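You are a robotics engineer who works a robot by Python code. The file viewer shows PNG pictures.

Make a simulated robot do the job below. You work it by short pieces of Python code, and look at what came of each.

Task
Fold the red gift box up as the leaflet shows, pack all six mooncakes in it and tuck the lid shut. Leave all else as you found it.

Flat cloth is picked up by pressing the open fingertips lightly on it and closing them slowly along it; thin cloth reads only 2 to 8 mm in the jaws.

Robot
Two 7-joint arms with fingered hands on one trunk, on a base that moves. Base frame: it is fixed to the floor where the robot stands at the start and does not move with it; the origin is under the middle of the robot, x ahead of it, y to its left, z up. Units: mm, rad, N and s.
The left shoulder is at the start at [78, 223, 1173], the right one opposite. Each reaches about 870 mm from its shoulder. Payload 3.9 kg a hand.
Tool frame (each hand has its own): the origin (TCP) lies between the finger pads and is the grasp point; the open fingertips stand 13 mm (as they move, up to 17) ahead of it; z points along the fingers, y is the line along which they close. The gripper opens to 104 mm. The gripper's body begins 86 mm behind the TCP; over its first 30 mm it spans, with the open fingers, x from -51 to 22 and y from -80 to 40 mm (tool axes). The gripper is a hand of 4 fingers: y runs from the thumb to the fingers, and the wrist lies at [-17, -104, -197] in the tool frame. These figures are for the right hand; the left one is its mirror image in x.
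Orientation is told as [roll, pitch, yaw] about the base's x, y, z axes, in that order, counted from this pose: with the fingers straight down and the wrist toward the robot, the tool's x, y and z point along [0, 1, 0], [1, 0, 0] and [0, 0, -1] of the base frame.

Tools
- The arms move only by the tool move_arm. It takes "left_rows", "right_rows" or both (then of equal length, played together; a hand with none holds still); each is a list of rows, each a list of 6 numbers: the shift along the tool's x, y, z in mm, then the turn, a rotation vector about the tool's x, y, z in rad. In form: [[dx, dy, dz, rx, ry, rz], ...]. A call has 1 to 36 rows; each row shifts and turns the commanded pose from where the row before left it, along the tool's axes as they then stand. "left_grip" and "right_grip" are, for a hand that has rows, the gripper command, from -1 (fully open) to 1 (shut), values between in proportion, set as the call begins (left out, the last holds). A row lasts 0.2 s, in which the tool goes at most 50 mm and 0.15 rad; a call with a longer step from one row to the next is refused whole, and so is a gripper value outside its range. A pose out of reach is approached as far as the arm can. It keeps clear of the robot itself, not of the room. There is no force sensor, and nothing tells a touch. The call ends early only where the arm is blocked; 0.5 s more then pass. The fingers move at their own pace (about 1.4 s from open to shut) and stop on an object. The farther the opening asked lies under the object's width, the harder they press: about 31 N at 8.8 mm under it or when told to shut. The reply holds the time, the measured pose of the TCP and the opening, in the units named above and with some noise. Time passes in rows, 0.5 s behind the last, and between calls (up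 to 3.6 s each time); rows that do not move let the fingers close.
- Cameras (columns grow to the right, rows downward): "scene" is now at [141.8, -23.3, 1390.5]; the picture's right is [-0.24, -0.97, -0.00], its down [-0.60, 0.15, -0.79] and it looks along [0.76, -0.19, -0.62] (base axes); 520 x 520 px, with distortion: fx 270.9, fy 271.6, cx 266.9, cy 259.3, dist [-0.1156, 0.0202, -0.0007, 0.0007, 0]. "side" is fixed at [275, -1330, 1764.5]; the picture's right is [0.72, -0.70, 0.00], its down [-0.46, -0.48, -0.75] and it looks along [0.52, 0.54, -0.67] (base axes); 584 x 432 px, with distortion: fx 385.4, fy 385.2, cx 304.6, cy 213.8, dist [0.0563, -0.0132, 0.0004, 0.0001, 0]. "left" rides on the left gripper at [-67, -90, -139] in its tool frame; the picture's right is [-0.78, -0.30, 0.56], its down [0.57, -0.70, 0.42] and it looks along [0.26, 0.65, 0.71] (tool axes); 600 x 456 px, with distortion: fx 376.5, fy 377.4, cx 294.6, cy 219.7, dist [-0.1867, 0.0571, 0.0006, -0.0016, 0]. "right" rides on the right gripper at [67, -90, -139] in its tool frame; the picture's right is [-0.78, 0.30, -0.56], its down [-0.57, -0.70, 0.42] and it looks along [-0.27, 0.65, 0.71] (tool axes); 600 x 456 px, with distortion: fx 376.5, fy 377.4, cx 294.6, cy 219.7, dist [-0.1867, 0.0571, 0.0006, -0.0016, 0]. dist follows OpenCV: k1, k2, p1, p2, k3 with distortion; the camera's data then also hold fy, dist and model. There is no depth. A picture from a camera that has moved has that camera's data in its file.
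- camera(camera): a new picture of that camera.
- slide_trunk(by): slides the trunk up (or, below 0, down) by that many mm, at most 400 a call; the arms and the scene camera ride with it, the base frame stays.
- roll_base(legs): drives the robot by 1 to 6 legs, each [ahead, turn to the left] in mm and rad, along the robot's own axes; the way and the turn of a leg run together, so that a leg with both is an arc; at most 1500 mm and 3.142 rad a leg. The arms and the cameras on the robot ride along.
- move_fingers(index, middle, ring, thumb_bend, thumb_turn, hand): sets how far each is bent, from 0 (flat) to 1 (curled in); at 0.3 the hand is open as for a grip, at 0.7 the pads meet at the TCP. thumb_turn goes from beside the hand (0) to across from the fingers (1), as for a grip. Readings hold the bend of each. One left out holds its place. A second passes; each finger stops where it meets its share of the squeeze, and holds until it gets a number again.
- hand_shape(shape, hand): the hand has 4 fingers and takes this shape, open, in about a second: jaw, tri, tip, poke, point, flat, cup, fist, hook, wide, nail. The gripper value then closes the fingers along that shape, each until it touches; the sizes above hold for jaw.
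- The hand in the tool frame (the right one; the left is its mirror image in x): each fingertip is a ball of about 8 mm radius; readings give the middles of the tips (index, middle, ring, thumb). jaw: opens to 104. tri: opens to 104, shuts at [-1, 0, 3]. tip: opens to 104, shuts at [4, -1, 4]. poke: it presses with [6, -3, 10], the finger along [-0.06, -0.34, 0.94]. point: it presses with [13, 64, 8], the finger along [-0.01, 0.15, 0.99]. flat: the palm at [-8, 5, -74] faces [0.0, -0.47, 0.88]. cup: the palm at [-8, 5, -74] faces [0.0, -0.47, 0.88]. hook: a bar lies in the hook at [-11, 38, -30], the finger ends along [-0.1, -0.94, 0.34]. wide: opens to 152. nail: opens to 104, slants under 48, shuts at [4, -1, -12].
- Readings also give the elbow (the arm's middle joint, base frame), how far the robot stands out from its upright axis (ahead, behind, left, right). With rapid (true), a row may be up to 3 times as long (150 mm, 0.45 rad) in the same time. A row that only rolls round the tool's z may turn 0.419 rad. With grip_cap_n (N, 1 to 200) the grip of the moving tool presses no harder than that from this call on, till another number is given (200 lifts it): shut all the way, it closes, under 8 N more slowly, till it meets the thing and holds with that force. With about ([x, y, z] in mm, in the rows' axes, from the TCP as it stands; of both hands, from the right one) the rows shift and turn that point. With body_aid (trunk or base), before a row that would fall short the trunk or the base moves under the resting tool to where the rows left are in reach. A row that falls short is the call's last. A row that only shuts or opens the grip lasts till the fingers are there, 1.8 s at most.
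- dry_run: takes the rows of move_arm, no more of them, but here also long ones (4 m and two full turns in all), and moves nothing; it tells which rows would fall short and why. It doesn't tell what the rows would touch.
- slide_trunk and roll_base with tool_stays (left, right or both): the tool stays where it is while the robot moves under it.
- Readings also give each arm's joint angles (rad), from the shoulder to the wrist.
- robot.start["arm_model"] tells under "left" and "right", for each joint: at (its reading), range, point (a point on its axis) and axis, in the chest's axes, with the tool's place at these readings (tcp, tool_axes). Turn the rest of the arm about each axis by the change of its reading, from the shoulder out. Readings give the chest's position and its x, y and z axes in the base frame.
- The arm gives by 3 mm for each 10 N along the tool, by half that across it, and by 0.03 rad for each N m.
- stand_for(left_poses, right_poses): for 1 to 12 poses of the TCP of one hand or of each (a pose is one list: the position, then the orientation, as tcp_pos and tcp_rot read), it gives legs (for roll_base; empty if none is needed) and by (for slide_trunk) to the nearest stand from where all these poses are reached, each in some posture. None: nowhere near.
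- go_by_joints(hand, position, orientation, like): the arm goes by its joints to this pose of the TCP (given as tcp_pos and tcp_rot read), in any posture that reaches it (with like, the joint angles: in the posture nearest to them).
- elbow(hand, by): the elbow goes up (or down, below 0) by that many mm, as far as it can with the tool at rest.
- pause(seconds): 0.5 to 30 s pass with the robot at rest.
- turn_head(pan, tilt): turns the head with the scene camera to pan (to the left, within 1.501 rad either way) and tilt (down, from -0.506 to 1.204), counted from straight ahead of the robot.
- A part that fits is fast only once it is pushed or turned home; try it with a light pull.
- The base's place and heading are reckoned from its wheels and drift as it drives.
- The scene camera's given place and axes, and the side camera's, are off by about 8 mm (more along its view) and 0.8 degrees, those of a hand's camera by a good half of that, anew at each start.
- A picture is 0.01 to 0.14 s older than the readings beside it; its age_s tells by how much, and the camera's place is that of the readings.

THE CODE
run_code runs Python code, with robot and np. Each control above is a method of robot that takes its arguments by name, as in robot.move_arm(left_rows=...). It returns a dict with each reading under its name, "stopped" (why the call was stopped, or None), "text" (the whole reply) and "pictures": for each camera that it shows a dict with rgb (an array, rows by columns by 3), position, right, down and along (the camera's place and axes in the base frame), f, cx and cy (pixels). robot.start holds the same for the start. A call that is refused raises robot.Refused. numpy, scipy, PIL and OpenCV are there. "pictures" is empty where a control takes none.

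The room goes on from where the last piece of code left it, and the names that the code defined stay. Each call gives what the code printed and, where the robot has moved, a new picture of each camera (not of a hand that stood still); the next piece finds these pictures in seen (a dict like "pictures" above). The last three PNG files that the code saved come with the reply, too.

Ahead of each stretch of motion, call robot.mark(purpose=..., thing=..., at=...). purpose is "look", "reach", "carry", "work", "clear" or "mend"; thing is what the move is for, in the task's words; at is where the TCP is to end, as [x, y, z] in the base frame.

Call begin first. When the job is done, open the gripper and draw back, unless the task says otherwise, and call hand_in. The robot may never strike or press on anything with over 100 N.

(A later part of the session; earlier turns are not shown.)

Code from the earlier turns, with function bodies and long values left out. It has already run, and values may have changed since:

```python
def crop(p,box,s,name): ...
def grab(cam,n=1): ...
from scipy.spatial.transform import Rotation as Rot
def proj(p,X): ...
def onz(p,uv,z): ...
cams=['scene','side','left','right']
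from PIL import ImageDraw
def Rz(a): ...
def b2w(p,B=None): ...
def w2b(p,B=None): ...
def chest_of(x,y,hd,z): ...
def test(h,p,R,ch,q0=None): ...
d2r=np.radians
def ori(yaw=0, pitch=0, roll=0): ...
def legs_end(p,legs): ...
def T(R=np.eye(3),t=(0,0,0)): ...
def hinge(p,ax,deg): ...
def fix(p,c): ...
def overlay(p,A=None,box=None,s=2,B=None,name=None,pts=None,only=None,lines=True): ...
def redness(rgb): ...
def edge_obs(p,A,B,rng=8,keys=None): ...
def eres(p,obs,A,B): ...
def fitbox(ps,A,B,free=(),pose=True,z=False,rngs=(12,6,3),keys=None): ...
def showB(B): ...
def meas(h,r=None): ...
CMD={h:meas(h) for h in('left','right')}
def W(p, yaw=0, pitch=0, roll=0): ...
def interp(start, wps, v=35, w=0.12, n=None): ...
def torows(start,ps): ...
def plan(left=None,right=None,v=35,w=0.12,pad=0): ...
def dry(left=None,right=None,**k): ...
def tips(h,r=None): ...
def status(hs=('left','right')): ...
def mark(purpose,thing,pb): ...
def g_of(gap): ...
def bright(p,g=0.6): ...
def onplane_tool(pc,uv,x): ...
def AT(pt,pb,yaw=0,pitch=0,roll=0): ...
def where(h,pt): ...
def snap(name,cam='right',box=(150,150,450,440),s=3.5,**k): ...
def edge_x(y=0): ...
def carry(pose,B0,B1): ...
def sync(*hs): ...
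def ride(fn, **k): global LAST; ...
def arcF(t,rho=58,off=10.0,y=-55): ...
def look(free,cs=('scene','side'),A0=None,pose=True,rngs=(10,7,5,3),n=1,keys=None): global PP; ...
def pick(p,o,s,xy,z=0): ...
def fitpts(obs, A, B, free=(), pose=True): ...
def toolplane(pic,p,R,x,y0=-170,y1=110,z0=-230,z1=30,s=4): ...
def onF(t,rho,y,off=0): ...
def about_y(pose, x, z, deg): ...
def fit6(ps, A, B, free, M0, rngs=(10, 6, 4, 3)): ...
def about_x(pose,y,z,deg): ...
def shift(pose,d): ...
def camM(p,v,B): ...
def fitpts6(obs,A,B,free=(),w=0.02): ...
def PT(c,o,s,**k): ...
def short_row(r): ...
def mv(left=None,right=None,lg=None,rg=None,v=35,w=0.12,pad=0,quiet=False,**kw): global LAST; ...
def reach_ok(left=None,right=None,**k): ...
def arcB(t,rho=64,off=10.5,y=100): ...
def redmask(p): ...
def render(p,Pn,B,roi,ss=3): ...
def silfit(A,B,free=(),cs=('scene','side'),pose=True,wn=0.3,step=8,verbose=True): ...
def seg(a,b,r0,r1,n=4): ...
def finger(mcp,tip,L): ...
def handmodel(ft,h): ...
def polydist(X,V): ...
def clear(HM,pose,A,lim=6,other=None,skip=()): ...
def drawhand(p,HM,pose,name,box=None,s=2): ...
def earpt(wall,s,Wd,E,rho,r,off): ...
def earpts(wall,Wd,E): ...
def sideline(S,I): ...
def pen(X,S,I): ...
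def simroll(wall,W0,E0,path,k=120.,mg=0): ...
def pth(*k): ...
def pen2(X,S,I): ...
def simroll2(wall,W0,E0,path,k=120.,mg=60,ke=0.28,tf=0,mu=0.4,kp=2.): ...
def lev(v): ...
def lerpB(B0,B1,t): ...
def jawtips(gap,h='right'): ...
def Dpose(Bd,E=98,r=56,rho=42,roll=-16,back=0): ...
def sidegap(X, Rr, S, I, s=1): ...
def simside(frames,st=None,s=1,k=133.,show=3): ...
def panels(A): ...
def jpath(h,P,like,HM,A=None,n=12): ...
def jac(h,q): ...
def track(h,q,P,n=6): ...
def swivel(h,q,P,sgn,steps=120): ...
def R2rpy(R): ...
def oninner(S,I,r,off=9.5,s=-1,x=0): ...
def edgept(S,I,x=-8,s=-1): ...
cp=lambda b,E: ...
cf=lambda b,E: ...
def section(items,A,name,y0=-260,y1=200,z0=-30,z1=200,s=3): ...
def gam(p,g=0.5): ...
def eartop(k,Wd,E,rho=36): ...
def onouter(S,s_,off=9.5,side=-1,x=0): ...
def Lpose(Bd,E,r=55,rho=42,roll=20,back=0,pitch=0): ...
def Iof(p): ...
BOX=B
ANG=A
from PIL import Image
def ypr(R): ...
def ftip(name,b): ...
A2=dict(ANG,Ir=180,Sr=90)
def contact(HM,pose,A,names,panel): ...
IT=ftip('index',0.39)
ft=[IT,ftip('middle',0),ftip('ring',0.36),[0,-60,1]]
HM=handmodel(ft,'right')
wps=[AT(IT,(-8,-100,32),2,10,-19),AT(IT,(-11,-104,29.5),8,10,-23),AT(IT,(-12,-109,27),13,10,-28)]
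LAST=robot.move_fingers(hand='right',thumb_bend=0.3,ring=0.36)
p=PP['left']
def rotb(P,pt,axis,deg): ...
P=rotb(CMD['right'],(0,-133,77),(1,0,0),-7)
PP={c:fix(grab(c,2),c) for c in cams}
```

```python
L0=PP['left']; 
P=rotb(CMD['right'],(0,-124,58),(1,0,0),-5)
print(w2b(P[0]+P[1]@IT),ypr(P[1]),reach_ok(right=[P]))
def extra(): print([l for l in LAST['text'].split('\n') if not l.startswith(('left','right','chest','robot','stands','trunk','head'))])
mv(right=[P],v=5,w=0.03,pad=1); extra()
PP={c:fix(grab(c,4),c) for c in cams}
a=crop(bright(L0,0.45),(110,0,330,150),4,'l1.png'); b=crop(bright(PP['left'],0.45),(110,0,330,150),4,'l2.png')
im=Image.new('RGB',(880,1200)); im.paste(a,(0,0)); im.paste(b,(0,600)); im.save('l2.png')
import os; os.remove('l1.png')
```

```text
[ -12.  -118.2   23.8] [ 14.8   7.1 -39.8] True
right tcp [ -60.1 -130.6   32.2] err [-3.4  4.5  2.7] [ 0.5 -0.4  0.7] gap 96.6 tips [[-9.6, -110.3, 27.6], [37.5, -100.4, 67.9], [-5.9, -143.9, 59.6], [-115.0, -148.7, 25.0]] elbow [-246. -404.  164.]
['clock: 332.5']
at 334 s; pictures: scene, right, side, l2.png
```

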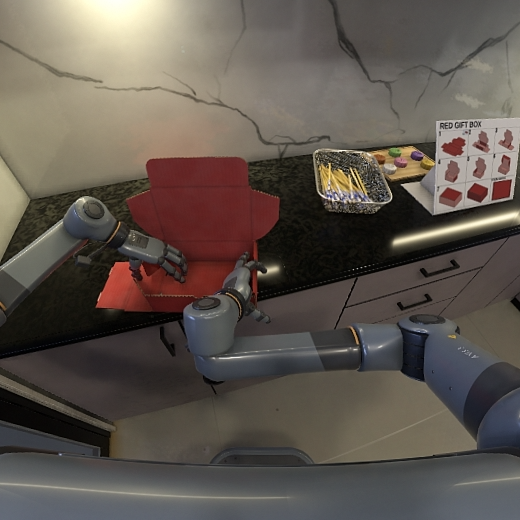

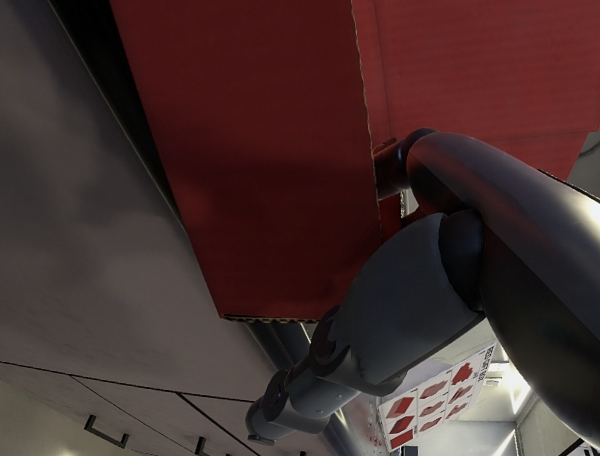

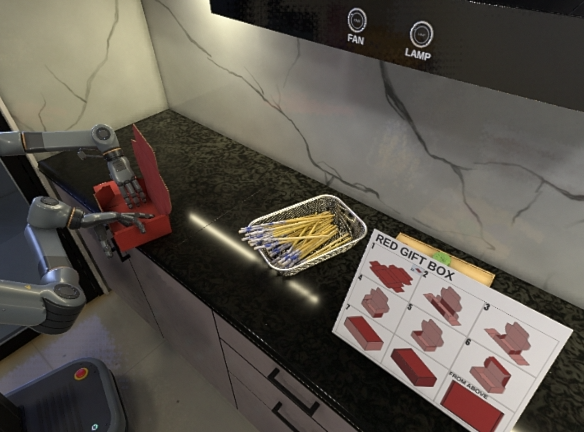

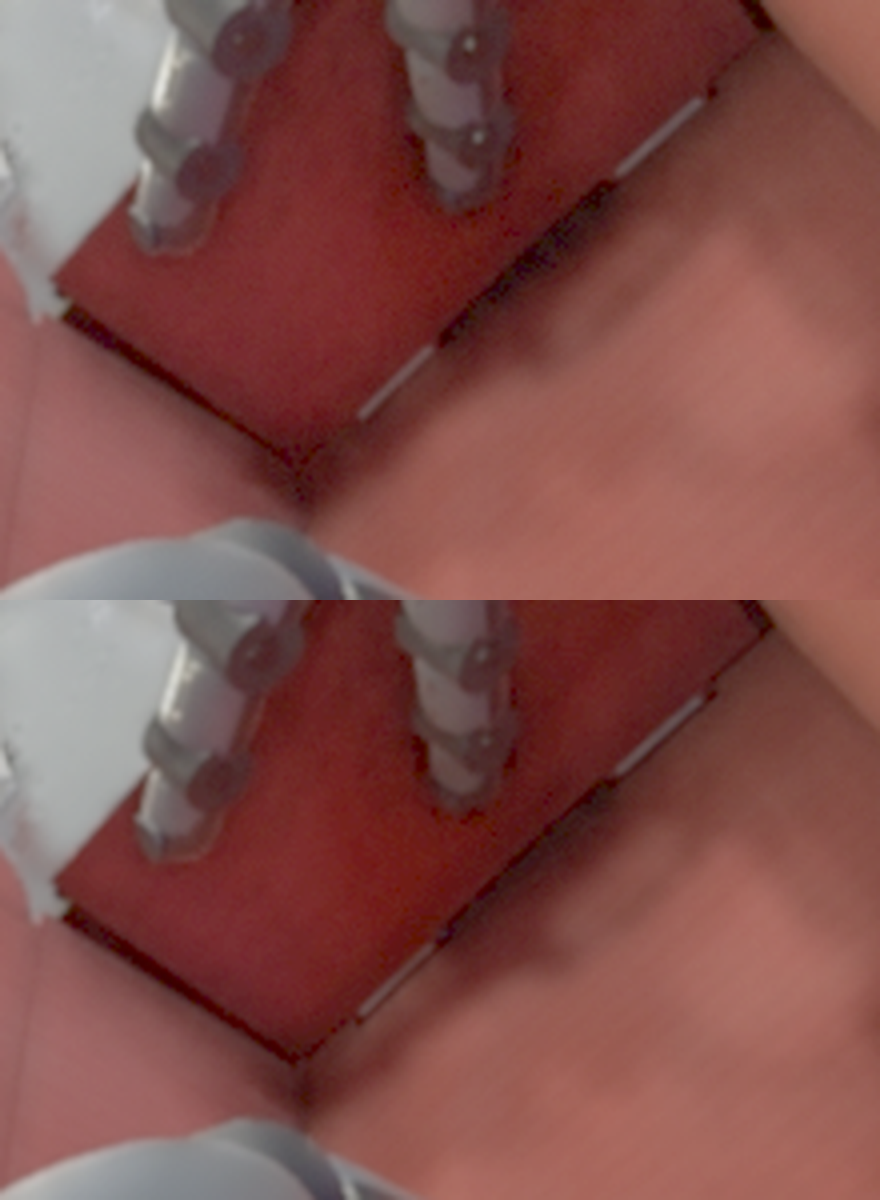

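```python
ft=np.array(LAST['right_fingertips']); HM=handmodel(ft,'right'); M0=meas('right'); print(ypr(M0[1]))
c0=contact(HM,M0,A2,('ring','ringtip'),'Sr'); print(c0, clear(HM,M0,A2,lim=8))
i0=tips('right')[0]
def middist(HM,P,corner=(-118.5,76.5)):
    X=w2b(P[0]+HM[1]@P[1].T); m=np.array([n.startswith('middle') for n in HM[0]]); Xs=X[m]; Rs=HM[2][m]
    t=np.linspace(0,len(Xs)-1,60); Xd=np.array([np.interp(t,range(len(Xs)),Xs[:,k]) for k in range(3)]).T; Rd=np.interp(t,range(len(Xs)),Rs)
    v=Xd[:,1:]-corner; d=np.linalg.norm(v,axis=1)-Rd-1.5; i=d.argmin(); return d[i].round(1),Xd[i].round(0),np.degrees(np.arctan2(v[i,1],v[i,0])).round(0)
from scipy.optimize import brentq
for zi in (27.6,33):
 for yaw,pitch in ((15,7),(12,14),(8,18),(4,20),(0,20),(-4,20),(0,14),(0,26),(-4,26),(-8,26)):
    f=lambda r:contact(HM,AT(ft[0],(i0[0],i0[1],zi),yaw,pitch,r),A2,('ring','ringtip'),'Sr')[0]-c0[0]
    rs=np.arange(-20,-62,-0.5); r=next((r for r in rs if f(r)<=0),None)
    if r is None: print(zi,yaw,pitch,'none'); continue
    P=AT(ft[0],(i0[0],i0[1],zi),yaw,pitch,r)
    print(zi,yaw,pitch,r,contact(HM,P,A2,('ring','ringtip'),'Sr')[1:],'mid',middist(HM,P),clear(HM,P,A2,lim=5,skip=('EBr','EFr','Sr','Rr','Ir')))
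```

```text
[ 15.4   7.5 -39.4]
(np.float64(-2.4), array([  -8., -130.,   77.]), array([  -6., -144.,   60.])) indextip/Ir -1, ring/Sr -1, ring/Rr -1, ringtip/Rr -1, ringtip/Sr 0, indextip/EFr 2, ring/Ir 2, indextip/Sr 4, ringtip/Ir 5, index/Ir 7, middletip/Rr 8
27.6 15 7 -39.5 (array([  -8., -130.,   77.]), array([  -6., -144.,   60.])) mid (np.float64(10.5), array([  38., -101.,   67.]), np.float64(-27.0)) 
27.6 12 14 -40.0 (array([ -16., -129.,   78.]), array([ -12., -144.,   59.])) mid (np.float64(5.5), array([  33., -104.,   73.]), np.float64(-13.0)) palm/F 3
27.6 8 18 -39.0 (array([ -21., -129.,   78.]), array([ -16., -145.,   58.])) mid (np.float64(1.1), array([  30., -108.,   76.]), np.float64(-3.0)) palm/F -0
27.6 4 20 -37.0 (array([ -25., -129.,   78.]), array([ -19., -146.,   56.])) mid (np.float64(-3.0), array([  29., -112.,   77.]), np.float64(6.0)) palm/F -1
27.6 0 20 -35.5 (array([ -26., -129.,   78.]), array([ -21., -146.,   56.])) mid (np.float64(-6.5), array([  29., -116.,   77.]), np.float64(11.0)) palm/F -1
27.6 -4 20 -33.5 (array([ -27., -130.,   77.]), array([ -23., -146.,   54.])) mid (np.float64(-8.6), array([  27., -119.,   77.]), np.float64(102.0)) palm/F -1
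27.6 0 14 -37.5 (array([ -20., -129.,   78.]), array([ -18., -145.,   58.])) mid (np.float64(-4.1), array([  34., -114.,   73.]), np.float64(-41.0)) palm/F 3
27.6 0 26 -32.5 (array([ -32., -130.,   78.]), array([ -23., -147.,   52.])) mid (np.float64(-5.3), array([  23., -117.,   81.]), np.float64(74.0)) palm/F -4
27.6 -4 26 -30.5 (array([ -33., -130.,   77.]), array([ -25., -147.,   51.])) mid (np.float64(-5.1), array([  23., -121.,   80.]), np.float64(121.0)) palm/F -3
27.6 -8 26 -28.0 (array([ -35., -130.,   78.]), array([ -27., -147.,   50.])) mid (np.float64(-3.3), array([  19., -122.,   82.]), np.float64(128.0)) palm/F -3
33 15 7 -52.0 (array([  -9., -128.,   78.]), array([  -9., -136.,   72.])) mid (np.float64(15.8), array([ 36., -93.,  73.]), np.float64(-9.0)) palm/F 1
33 12 14 -52.5 (array([ -15., -128.,   78.]), array([ -15., -137.,   71.])) mid (np.float64(12.4), array([ 32., -97.,  78.]), np.float64(5.0)) palm/F -5
33 8 18 -50.0 (array([ -19., -128.,   79.]), array([ -19., -139.,   69.])) mid (np.float64(8.1), array([  29., -102.,   81.]), np.float64(16.0)) palm/F -6
33 4 20 -48.0 (array([ -22., -128.,   78.]), array([ -21., -139.,   67.])) mid (np.float64(4.9), array([  28., -106.,   83.]), np.float64(26.0)) palm/F -7
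33 0 20 -46.0 (array([ -23., -128.,   78.]), array([ -23., -140.,   67.])) mid (np.float64(1.6), array([  29., -109.,   83.]), np.float64(35.0)) palm/F -6
33 -4 20 -44.0 (array([ -24., -129.,   78.]), array([ -25., -140.,   66.])) mid (np.float64(-1.3), array([  28., -113.,   83.]), np.float64(50.0)) palm/F -4
33 0 14 -49.0 (array([ -18., -128.,   78.]), array([ -20., -138.,   69.])) mid (np.float64(1.5), array([  34., -108.,   78.]), np.float64(10.0)) palm/F -2
33 0 26 -41.5 (array([ -28., -129.,   78.]), array([ -25., -142.,   63.])) mid (np.float64(2.4), array([  23., -112.,   87.]), np.float64(57.0)) palm/F -6
33 -4 26 -39.0 (array([ -30., -129.,   78.]), array([ -27., -143.,   61.])) mid (np.float64(0.8), array([  23., -116.,   86.]), np.float64(75.0)) palm/F -6
33 -8 26 -36.0 (array([ -32., -128.,   79.]), array([ -29., -143.,   60.])) mid (np.float64(0.3), array([  22., -120.,   86.]), np.float64(98.0)) palm/F -5
at 334 s; pictures: none, as the robot has not moved
```

```python
HR=(handmodel(LAST['right_fingertips'],'right'),meas('right'))
HL=handmodel(jawtips(104,'left'),'left'); A2=dict(ANG,Ir=180,Sr=90); ANG['Ir']=180
LM=np.array([11,60.5,4.])
l0=CMD['left']; print(w2b(l0[0]),ypr(l0[1]))
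wl=[W((14,128,60),-88,0,0),W((18,112,92),-89,0,0),W((25,30,102),-90,2,0),AT(LM,(38,-121,97),-90,4,0)]
for P in interp(CMD['left'],wl,20,0.1)[::2]+[wl[-1],AT(LM,(38,-121,80),-90,4,0)]: print(w2b(P[0]).round(),clear(HL,P,A2,lim=6,other=HR))
print(reach_ok(left=wl))
```

```text
[ 13.7 130.    3. ] [-88.  -0.   2.]
[ 14. 129.  22.] 
[ 14. 128.  60.] 
[ 18. 112.  92.] 
[21. 79. 96.] 
[ 24.  46. 100.] 
[ 25.  12. 101.] 
[ 26. -24.  99.] indextip/other middle -2, wrist/T 5
[ 27. -60.  97.] wrist/T 4, indextip/other ring 12
[ 27. -60.  97.] wrist/T 4, indextip/other ring 12
[ 27. -60.  80.] middletip/Ir -1, middletip/Sr -1, middletip/Rr -1, indextip/Ir -1, indextip/Sr 0, middletip/EBr 0, indextip/Rr 0, ringtip/Ir 3, ringtip/Sr 3, wrist/T 3, ringtip/Rr 3, ringtip/EBr 5, middletip/other middletip 7
True
at 336 s; pictures: scene, side
```

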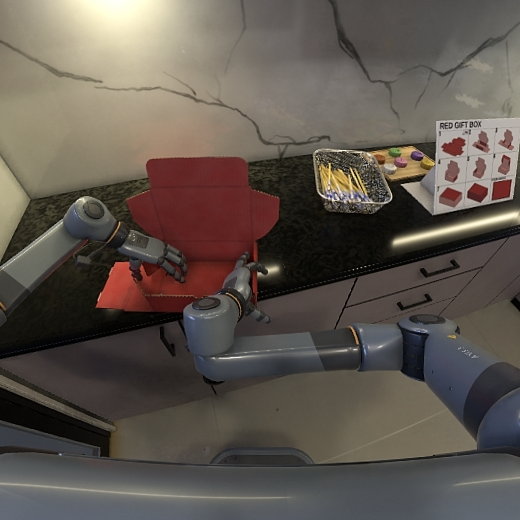

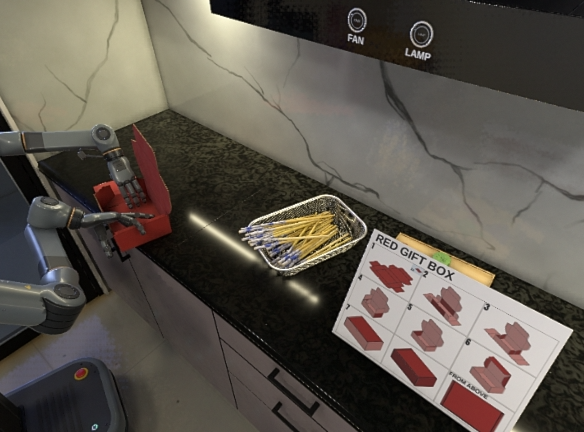

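```python
wl=[W((14,128,60),-88,0,2),W((18,112,95),-89,0,2),W((24,30,122),-90,2,2),W((26,-35,120),-90,3,2),AT(LM,(38,-121,98),-90,4,2)]
for P in interp(CMD['left'],wl,12,0.1)[6::2]: print(w2b(P[0]).round(),clear(HL,P,A2,lim=6,other=HR))
mark('reach','red gift box: top of the right wall',(27,-60,97))
mv(left=wl,v=32,pad=1); status(['right']); extra()
PP={c:fix(grab(c,2),c) for c in cams}
tl=b2w(tips('left'))
overlay(bright(PP['left'],0.6),ANG,(100,60,420,330),3,BOX,'l.png',only=('Ir','Rr','Sr'),pts=tl); overlay(PP['scene'],ANG,(170,200,300,330),6,BOX,'s.png',lines=False)
```

```text
[ 16. 120.  78.] 
[ 18. 112.  95.] 
[ 20.  91. 102.] 
[ 21.  71. 108.] 
[ 23.  50. 115.] 
[ 24.  30. 122.] 
[ 25.   8. 121.] 
[ 25. -13. 121.] 
[ 26. -35. 120.] 
[ 27. -52. 105.] indextip/other middle 12
left tcp [ 27.5 -62.4  99.1] err [ 0.6 -2.   1.7] [ 0.3  0.1 -0.2] gap 103.5 tips [[15.4, -122.5, 99.4], [38.4, -122.2, 99.3], [62.5, -122.0, 104.0], [28.6, -2.9, 94.2]] elbow [-240.  250.  250.]
right tcp [ -59.1 -134.1   33.6] err [-2.4  1.   4.1] [ 0.2 -0.4 -0.2] gap 93.9 tips [[-11.0, -116.6, 29.0], [38.9, -105.3, 69.4], [-1.8, -146.4, 63.6], [-114.3, -151.3, 26.3]] elbow [-241. -402.  167.]
['clock: 339.6']
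at 340 s; pictures: scene, right, left, side, l.png, s.png
```

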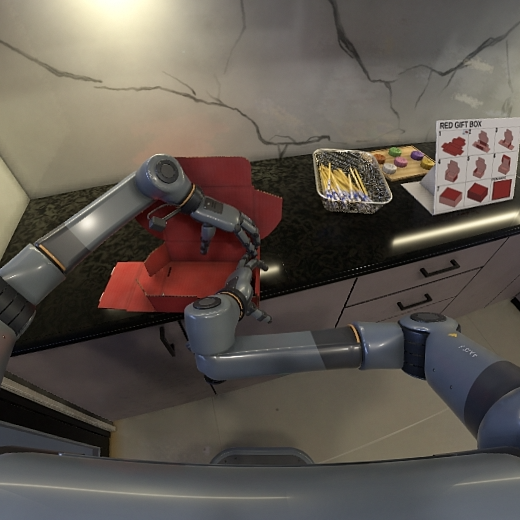

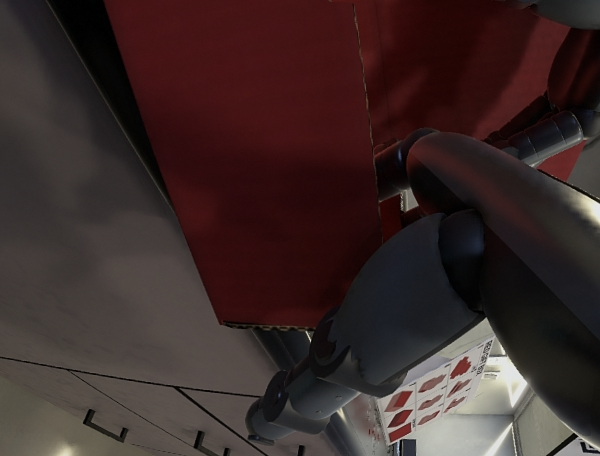

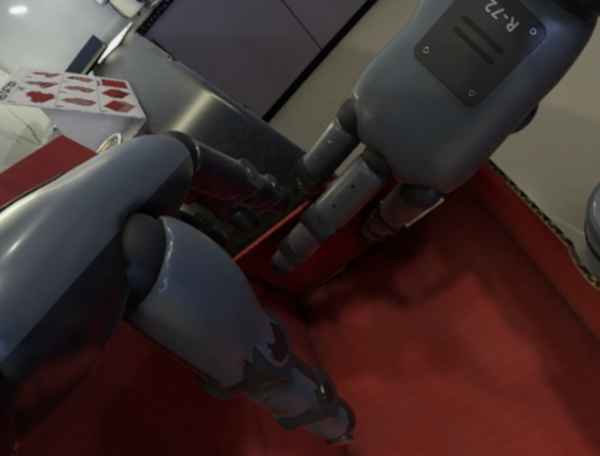

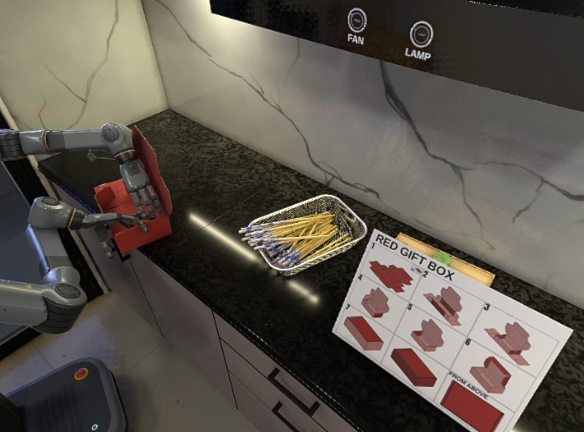

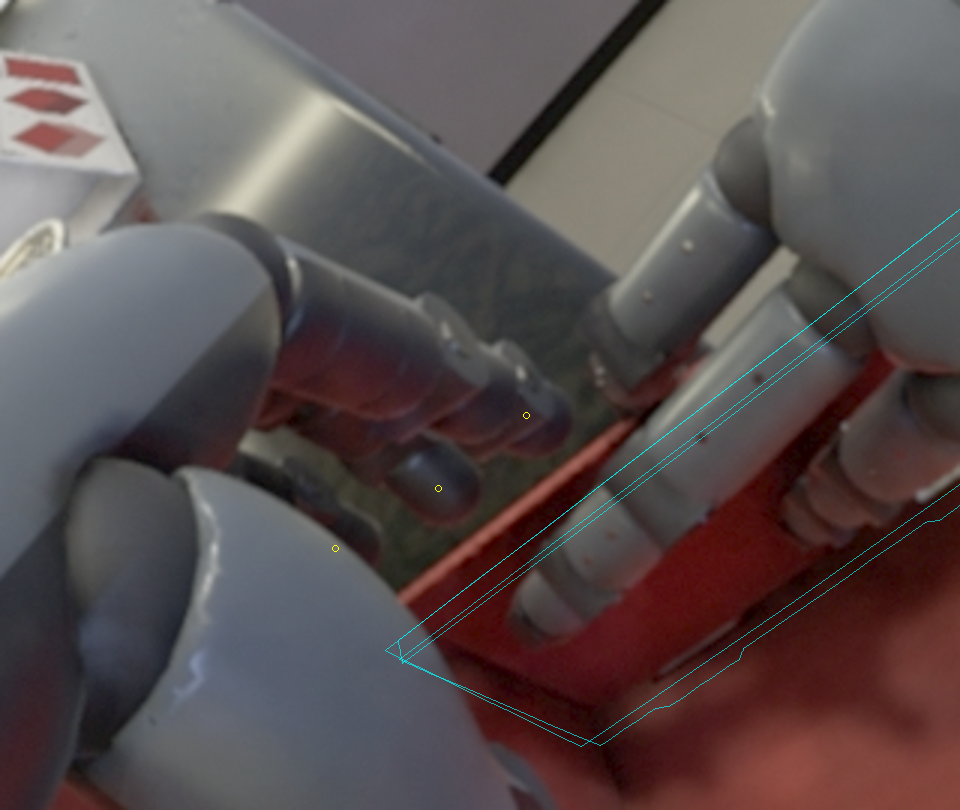

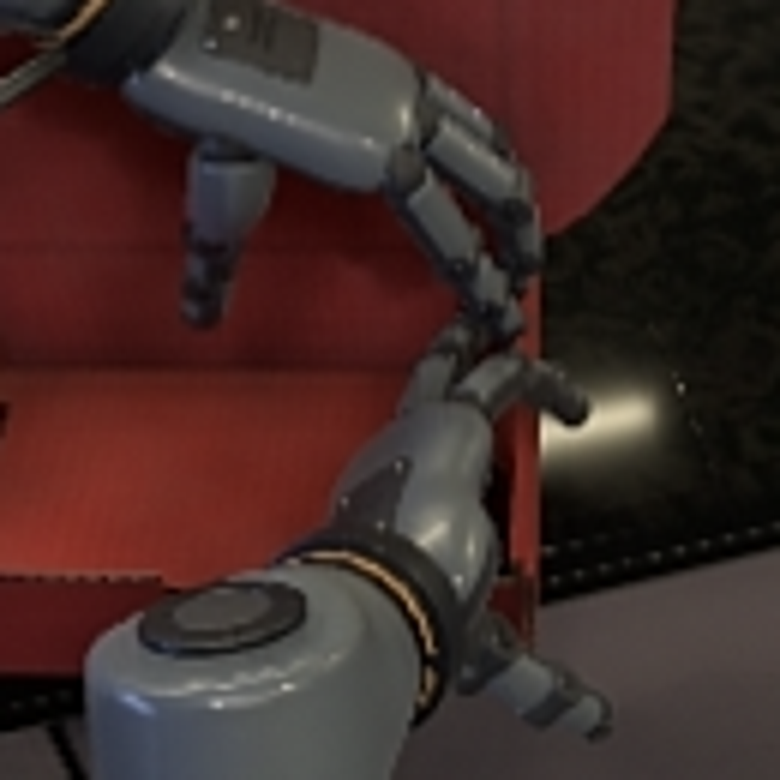

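```python
p=PP['left']
crop(bright(p,0.5),(220,170,440,330),5,'l.png')
for uv in [(100+405/3,60+604/3),(100+625/3,60+428/3)]:
    print([w2b(onz(p,uv,862+z))[0].round(1).tolist() for z in (74.5,78)])
for uv in [(100+665/3,60+675/3),(100+735/3,60+625/3),(100+920/3,60+497/3),(100+598/3,60+705/3)]:
    print([w2b(onz(p,uv,862+z))[0].round(1).tolist() for z in (1.5,4)])
A,B=silfit(ANG,BOX,[],step=1) if False else (None,None)
```

```text
[[70.5, -128.0, 74.5], [67.8, -124.2, 78.0]]
[[7.0, -129.2, 74.5], [5.8, -125.4, 78.0]]
[[49.3, -124.8, 1.5], [48.2, -123.1, 4.0]]
[[26.5, -125.3, 1.5], [25.7, -123.5, 4.0]]
[[-29.3, -124.8, 1.5], [-29.5, -123.0, 4.0]]
[[70.3, -129.0, 1.5], [69.0, -127.2, 4.0]]
at 340 s; pictures: l.png
```

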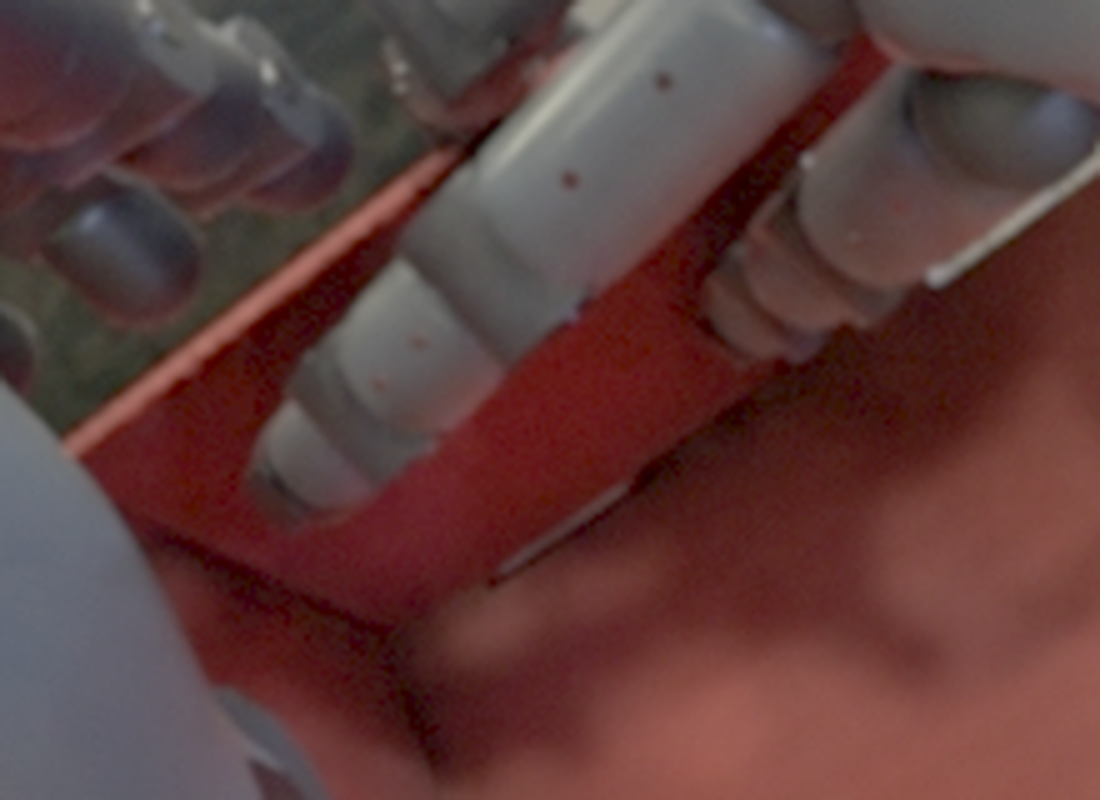

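```python
BOX['c']=b2w((0,-8,0)); L0=PP['left']
mark('work','red gift box: press the top of the right wall down',(27,-57,77))
mv(left=[AT(LM,(38,-117.5,88),-90,4,2),(*AT(LM,(38,-117.5,76),-90,4,2),4)],v=10,pad=1); status(['right']); extra()
PP={c:fix(grab(c,2),c) for c in cams}
crop(bright(PP['left'],0.5),(200,130,440,320),5,'l.png')
```

```text
left tcp [ 25.6 -59.6  81.3] err [-1.3 -2.7  5.9] [-0.9  0.  -0.1] gap 103.8 tips [[13.6, -119.7, 82.8], [36.8, -121.0, 83.4], [60.7, -119.0, 87.6], [26.7, -0.2, 75.1]] elbow [-242.  255.  239.]
right tcp [ -58.8 -126.3   34.7] err [-2.1  0.7  5.2] [ 0.  -0.3 -0. ] gap 93.0 tips [[-11.3, -109.1, 29.0], [39.2, -97.2, 70.2], [-4.1, -140.4, 61.7], [-113.9, -143.7, 27.6]] elbow [-242. -394.  165.]
['clock: 341.3']
at 341 s; pictures: scene, left, side, l.png
```

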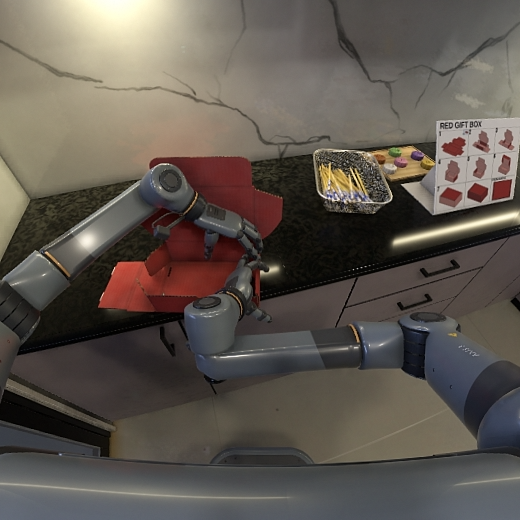

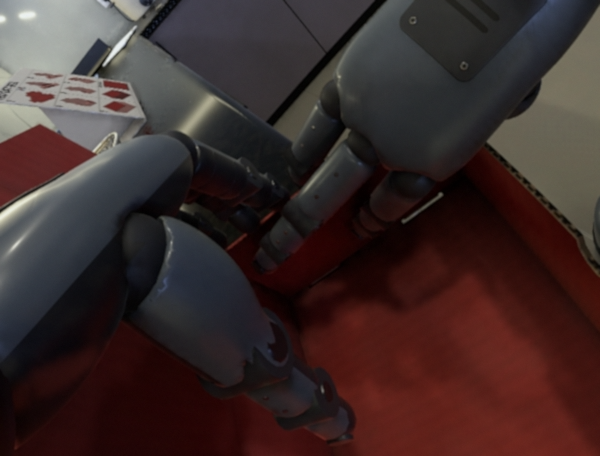

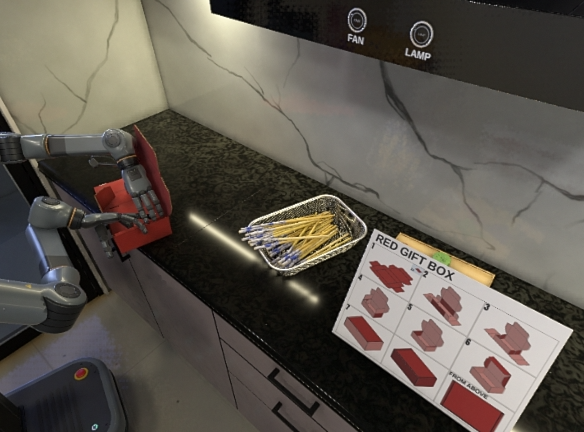

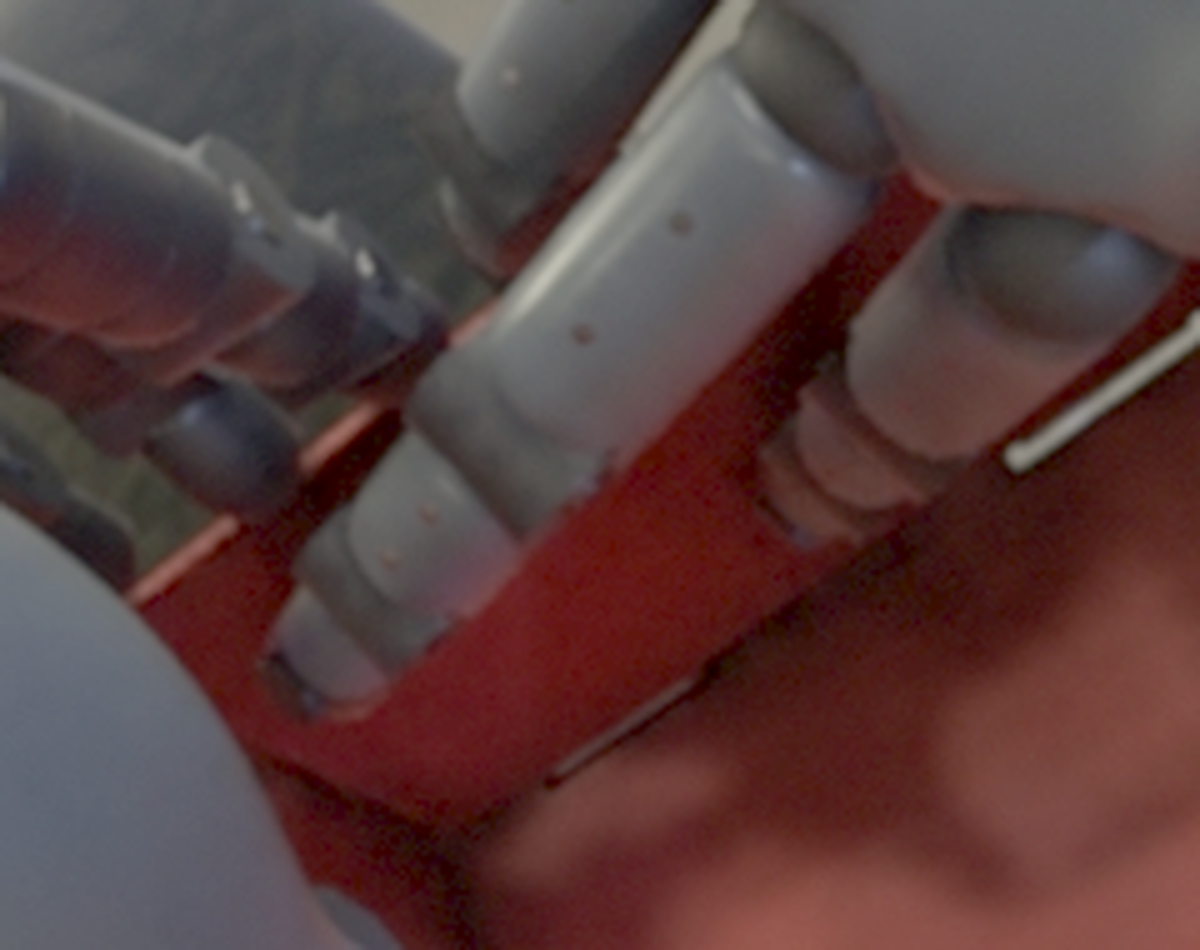

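```python
def ony(p,uv,y):
    o=w2b(p['position']); o=np.ravel(o); q=np.ravel(w2b(onz(p,uv,862.))); t=(y-o[1])/(q[1]-o[1]); return o+t*(q-o)
def wallview(p,y,x0=-90,x1=90,z0=-12,z1=90,s=6,g=0.5):
    xs,zs=np.meshgrid(np.arange(x1,x0,-1/s),np.arange(z1,z0,-1/s)); X=b2w(np.c_[xs.ravel(),np.full(xs.size,y),zs.ravel()])
    uv=proj(p,X).astype(np.float32); import cv2
    im=Image.fromarray(cv2.remap(bright(p,g)['rgb'],uv[:,0].reshape(xs.shape),uv[:,1].reshape(xs.shape),cv2.INTER_CUBIC)); d=ImageDraw.Draw(im,'RGBA')
    for z in (0,75): d.line([(0,(z1-z)*s),(im.width,(z1-z)*s)],fill=(0,255,255,110))
    return im
a=wallview(L0,-116); b=wallview(PP['left'],-116)
im=Image.new('RGB',(a.width,2*a.height)); im.paste(a,(0,0)); im.paste(b,(0,a.height)); im.save('l.png')
```

```text
at 341 s; pictures: l.png
```

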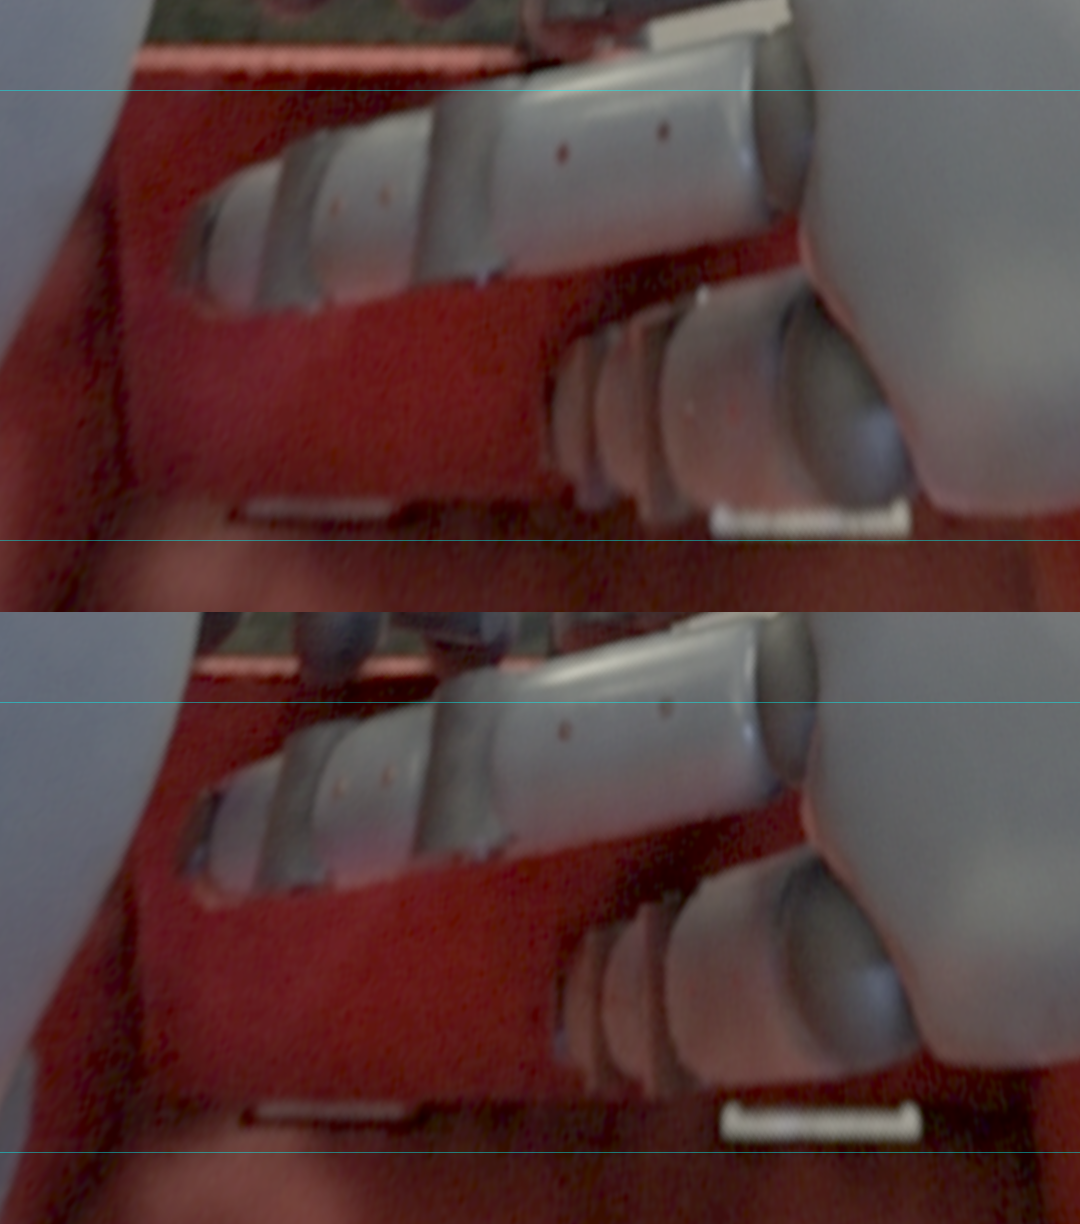

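```python
L1=PP['left']
mv(left=[AT(LM,(38,-114.5,76),-90,4,2),AT(LM,(38,-114,70),-90,4,2)],v=3,pad=1); status(['right']); extra()
PP={c:fix(grab(c,2),c) for c in cams}
a=wallview(L1,-116); b=wallview(PP['left'],-116)
im=Image.new('RGB',(a.width,2*a.height)); im.paste(a,(0,0)); im.paste(b,(0,a.height)); im.save('l.png')
```

```text
left tcp [ 25.5 -57.9  78.2] err [-1.3 -4.5  8.8] [-1.9  0.1 -0. ] gap 103.8 tips [[13.6, -117.9, 80.7], [36.8, -119.2, 81.3], [60.7, -117.2, 85.6], [26.5, 1.4, 71.0]] elbow [-246.  259.  236.]
right tcp [ -59.1 -126.7   34.3] err [-2.4  0.4  4.8] [ 0.1 -0.2  0. ] gap 93.4 tips [[-11.7, -109.4, 28.5], [39.0, -97.5, 69.6], [-9.8, -141.9, 60.2], [-114.3, -144.1, 27.3]] elbow [-244. -393.  168.]
['clock: 342.8']
at 343 s; pictures: scene, side, l.png
```

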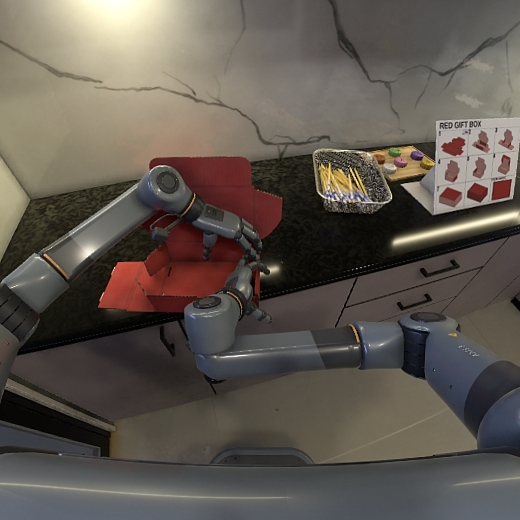

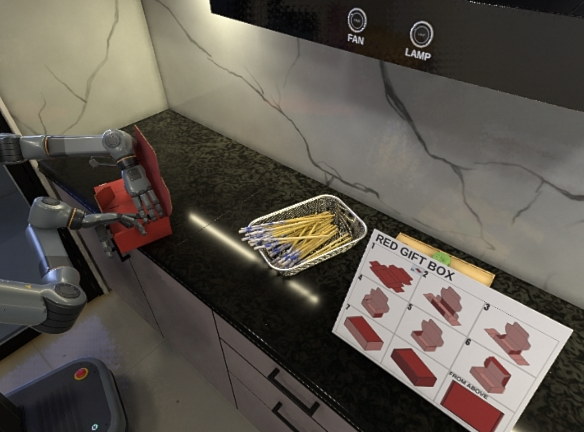

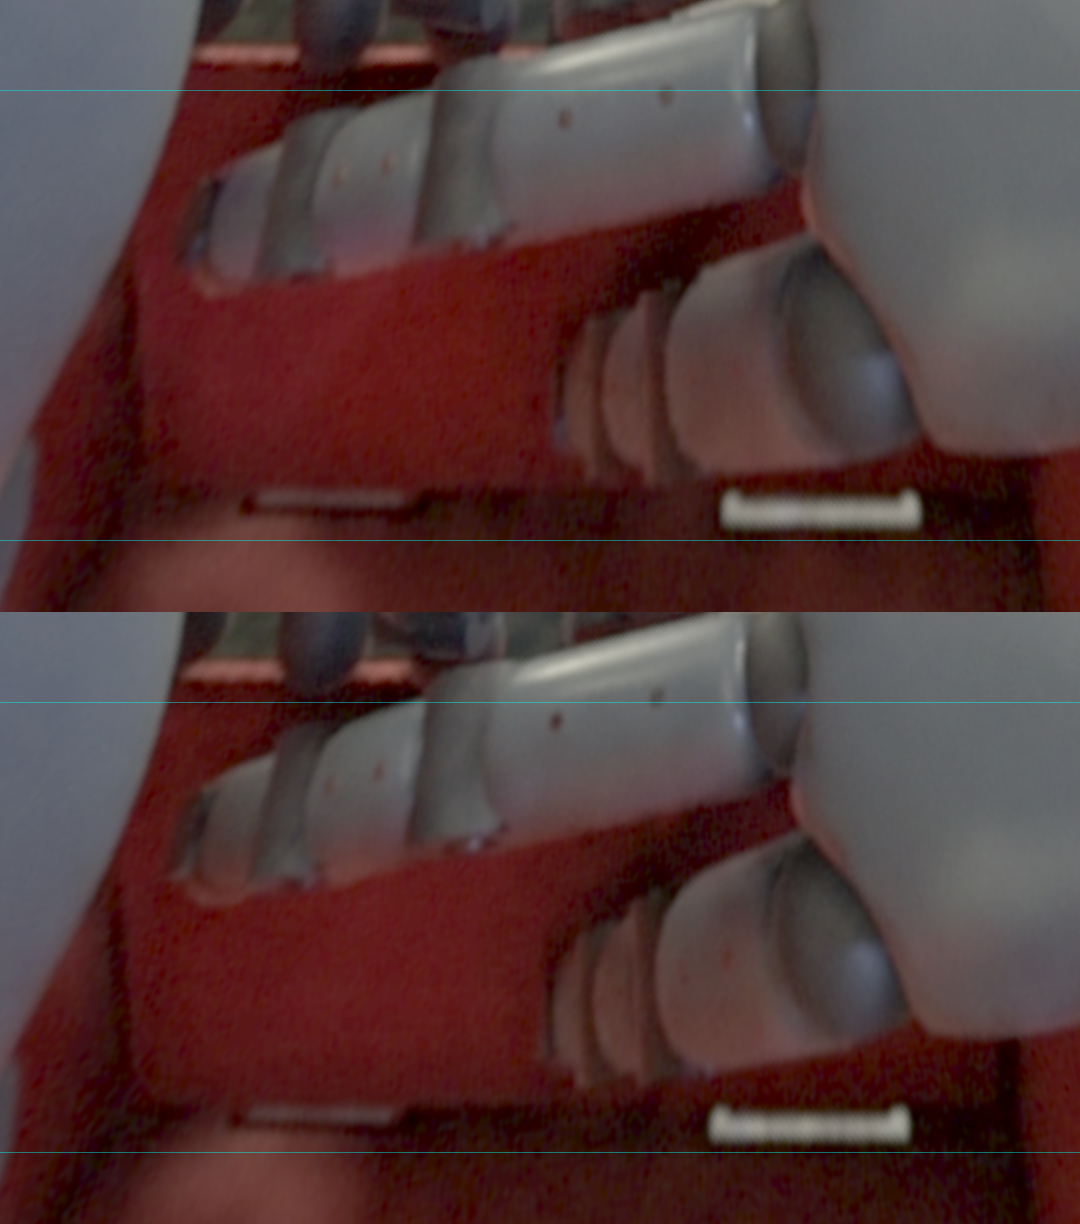

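```python
A,B=silfit(ANG,BOX,['B'],step=3)
overlay(PP['side'],A,(90,120,190,260),7,B,'d.png',lines=False)
overlay(PP['scene'],A,(90,140,300,330),5,B,'s.png')
print(LAST['right_bend'],LAST['right_fingertips'])
```

```text
{'F': 91.0, 'B': 85.0, 'L': 0.0, 'EBl': 65.0, 'EBr': 89.0, 'EFl': 48.0, 'EFr': 89.0, 'TR': 0.0, 'Sl': 4.0, 'Il': 0.0, 'Sr': 90.0, 'Ir': 180.0} ([551.8, -230.9, 862.0], -9.58) cost 3020
[0.36, 0.0, 0.4, 0.35, 0.99] [[11.3, 49.1, 6.4], [-11.6, 105.9, -19.0], [-33.9, 46.7, 1.9], [-2.4, -58.2, 1.5]]
at 343 s; pictures: d.png, s.png
```

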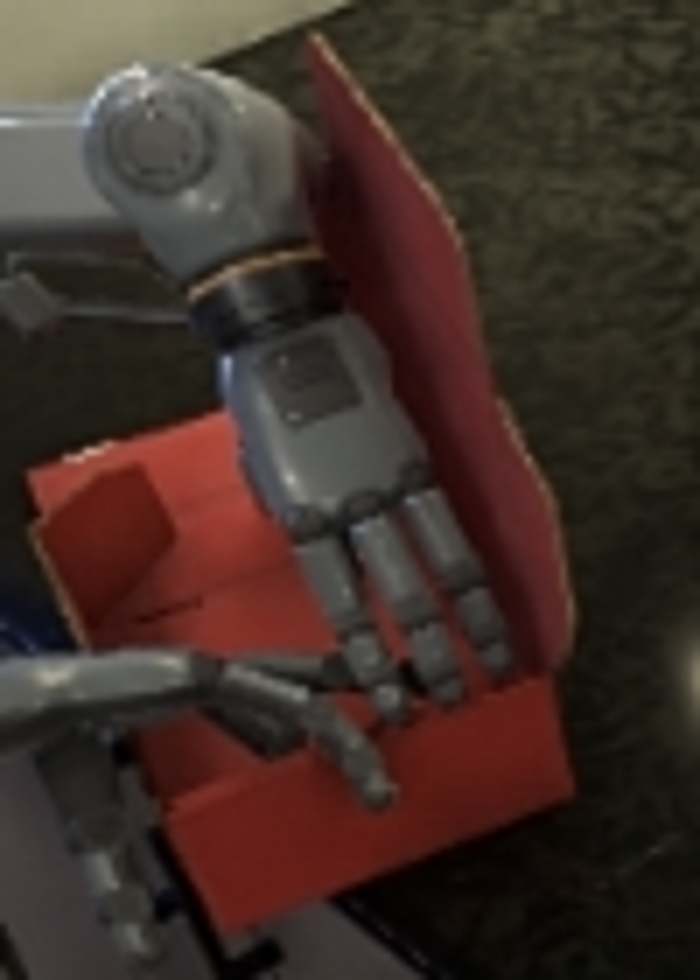

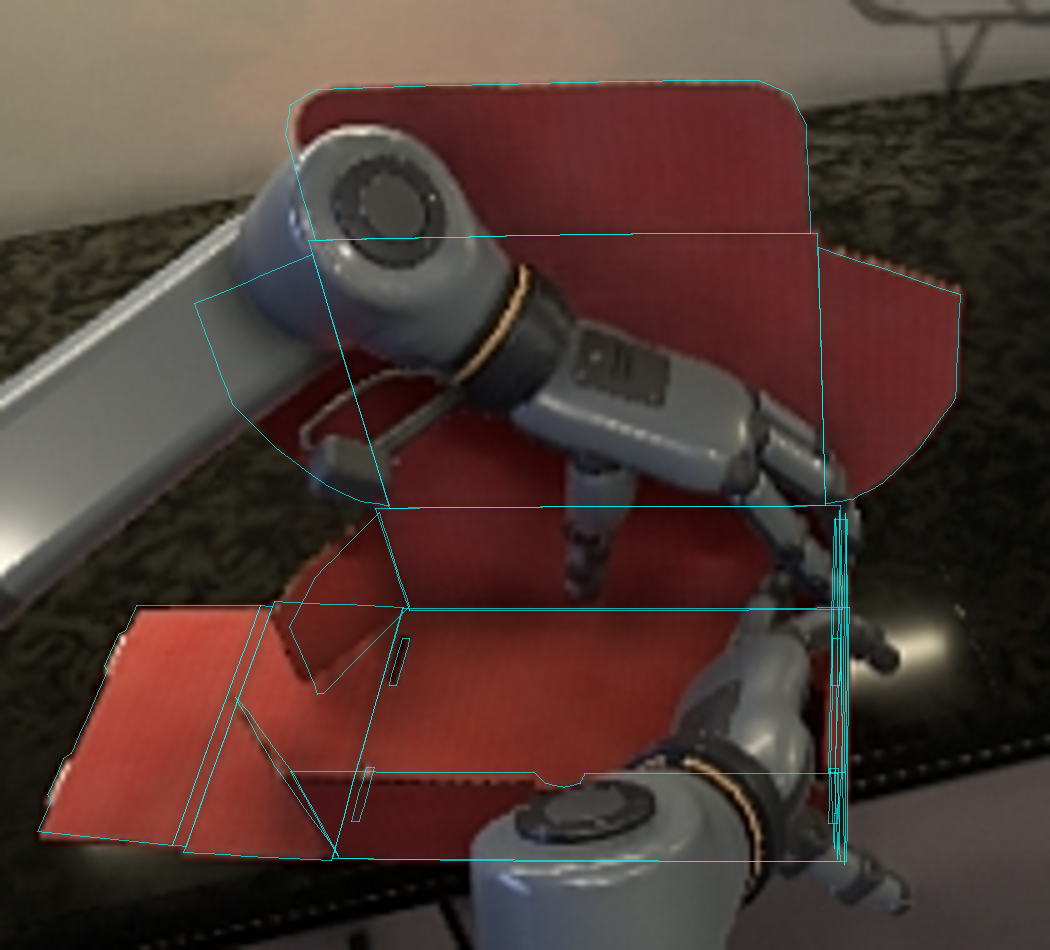

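```python
L1=PP['left']
P=rotb(CMD['right'],(0,-122,62),(1,0,0),9); P=(P[0]+[0,0,2],P[1])
print(w2b(P[0]+P[1]@IT),ypr(P[1]))
mv(right=[P],v=5,w=0.05,pad=1); status(['left']); extra()
PP={c:fix(grab(c,2),c) for c in cams}
a=wallview(L1,-116); b=wallview(PP['left'],-116)
im=Image.new('RGB',(a.width,2*a.height)); im.paste(a,(0,0)); im.paste(b,(0,a.height)); im.save('l.png')
```

```text
[ -12.  -104.4   28.1] [ 13.5   9.3 -31. ]
right tcp [ -58.  -122.3   34.6] err [-1.3 -0.4  3.5] [ 0.1 -0.1 -0.1] gap 91.3 tips [[-12.9, -105.0, 31.7], [40.1, -99.2, 74.0], [-7.7, -143.4, 56.6], [-113.2, -138.4, 25.0]] elbow [-256. -413.  160.]
left tcp [ 24.5 -58.5  78.6] err [-2.4 -5.1  9.2] [-1.8  0.1 -0.1] gap 103.8 tips [[12.5, -118.5, 81.0], [35.0, -118.9, 81.3], [59.5, -117.8, 85.9], [25.6, 0.8, 71.5]] elbow [-246.  259.  236.]
['clock: 344.9']
at 345 s; pictures: scene, right, side, l.png
```

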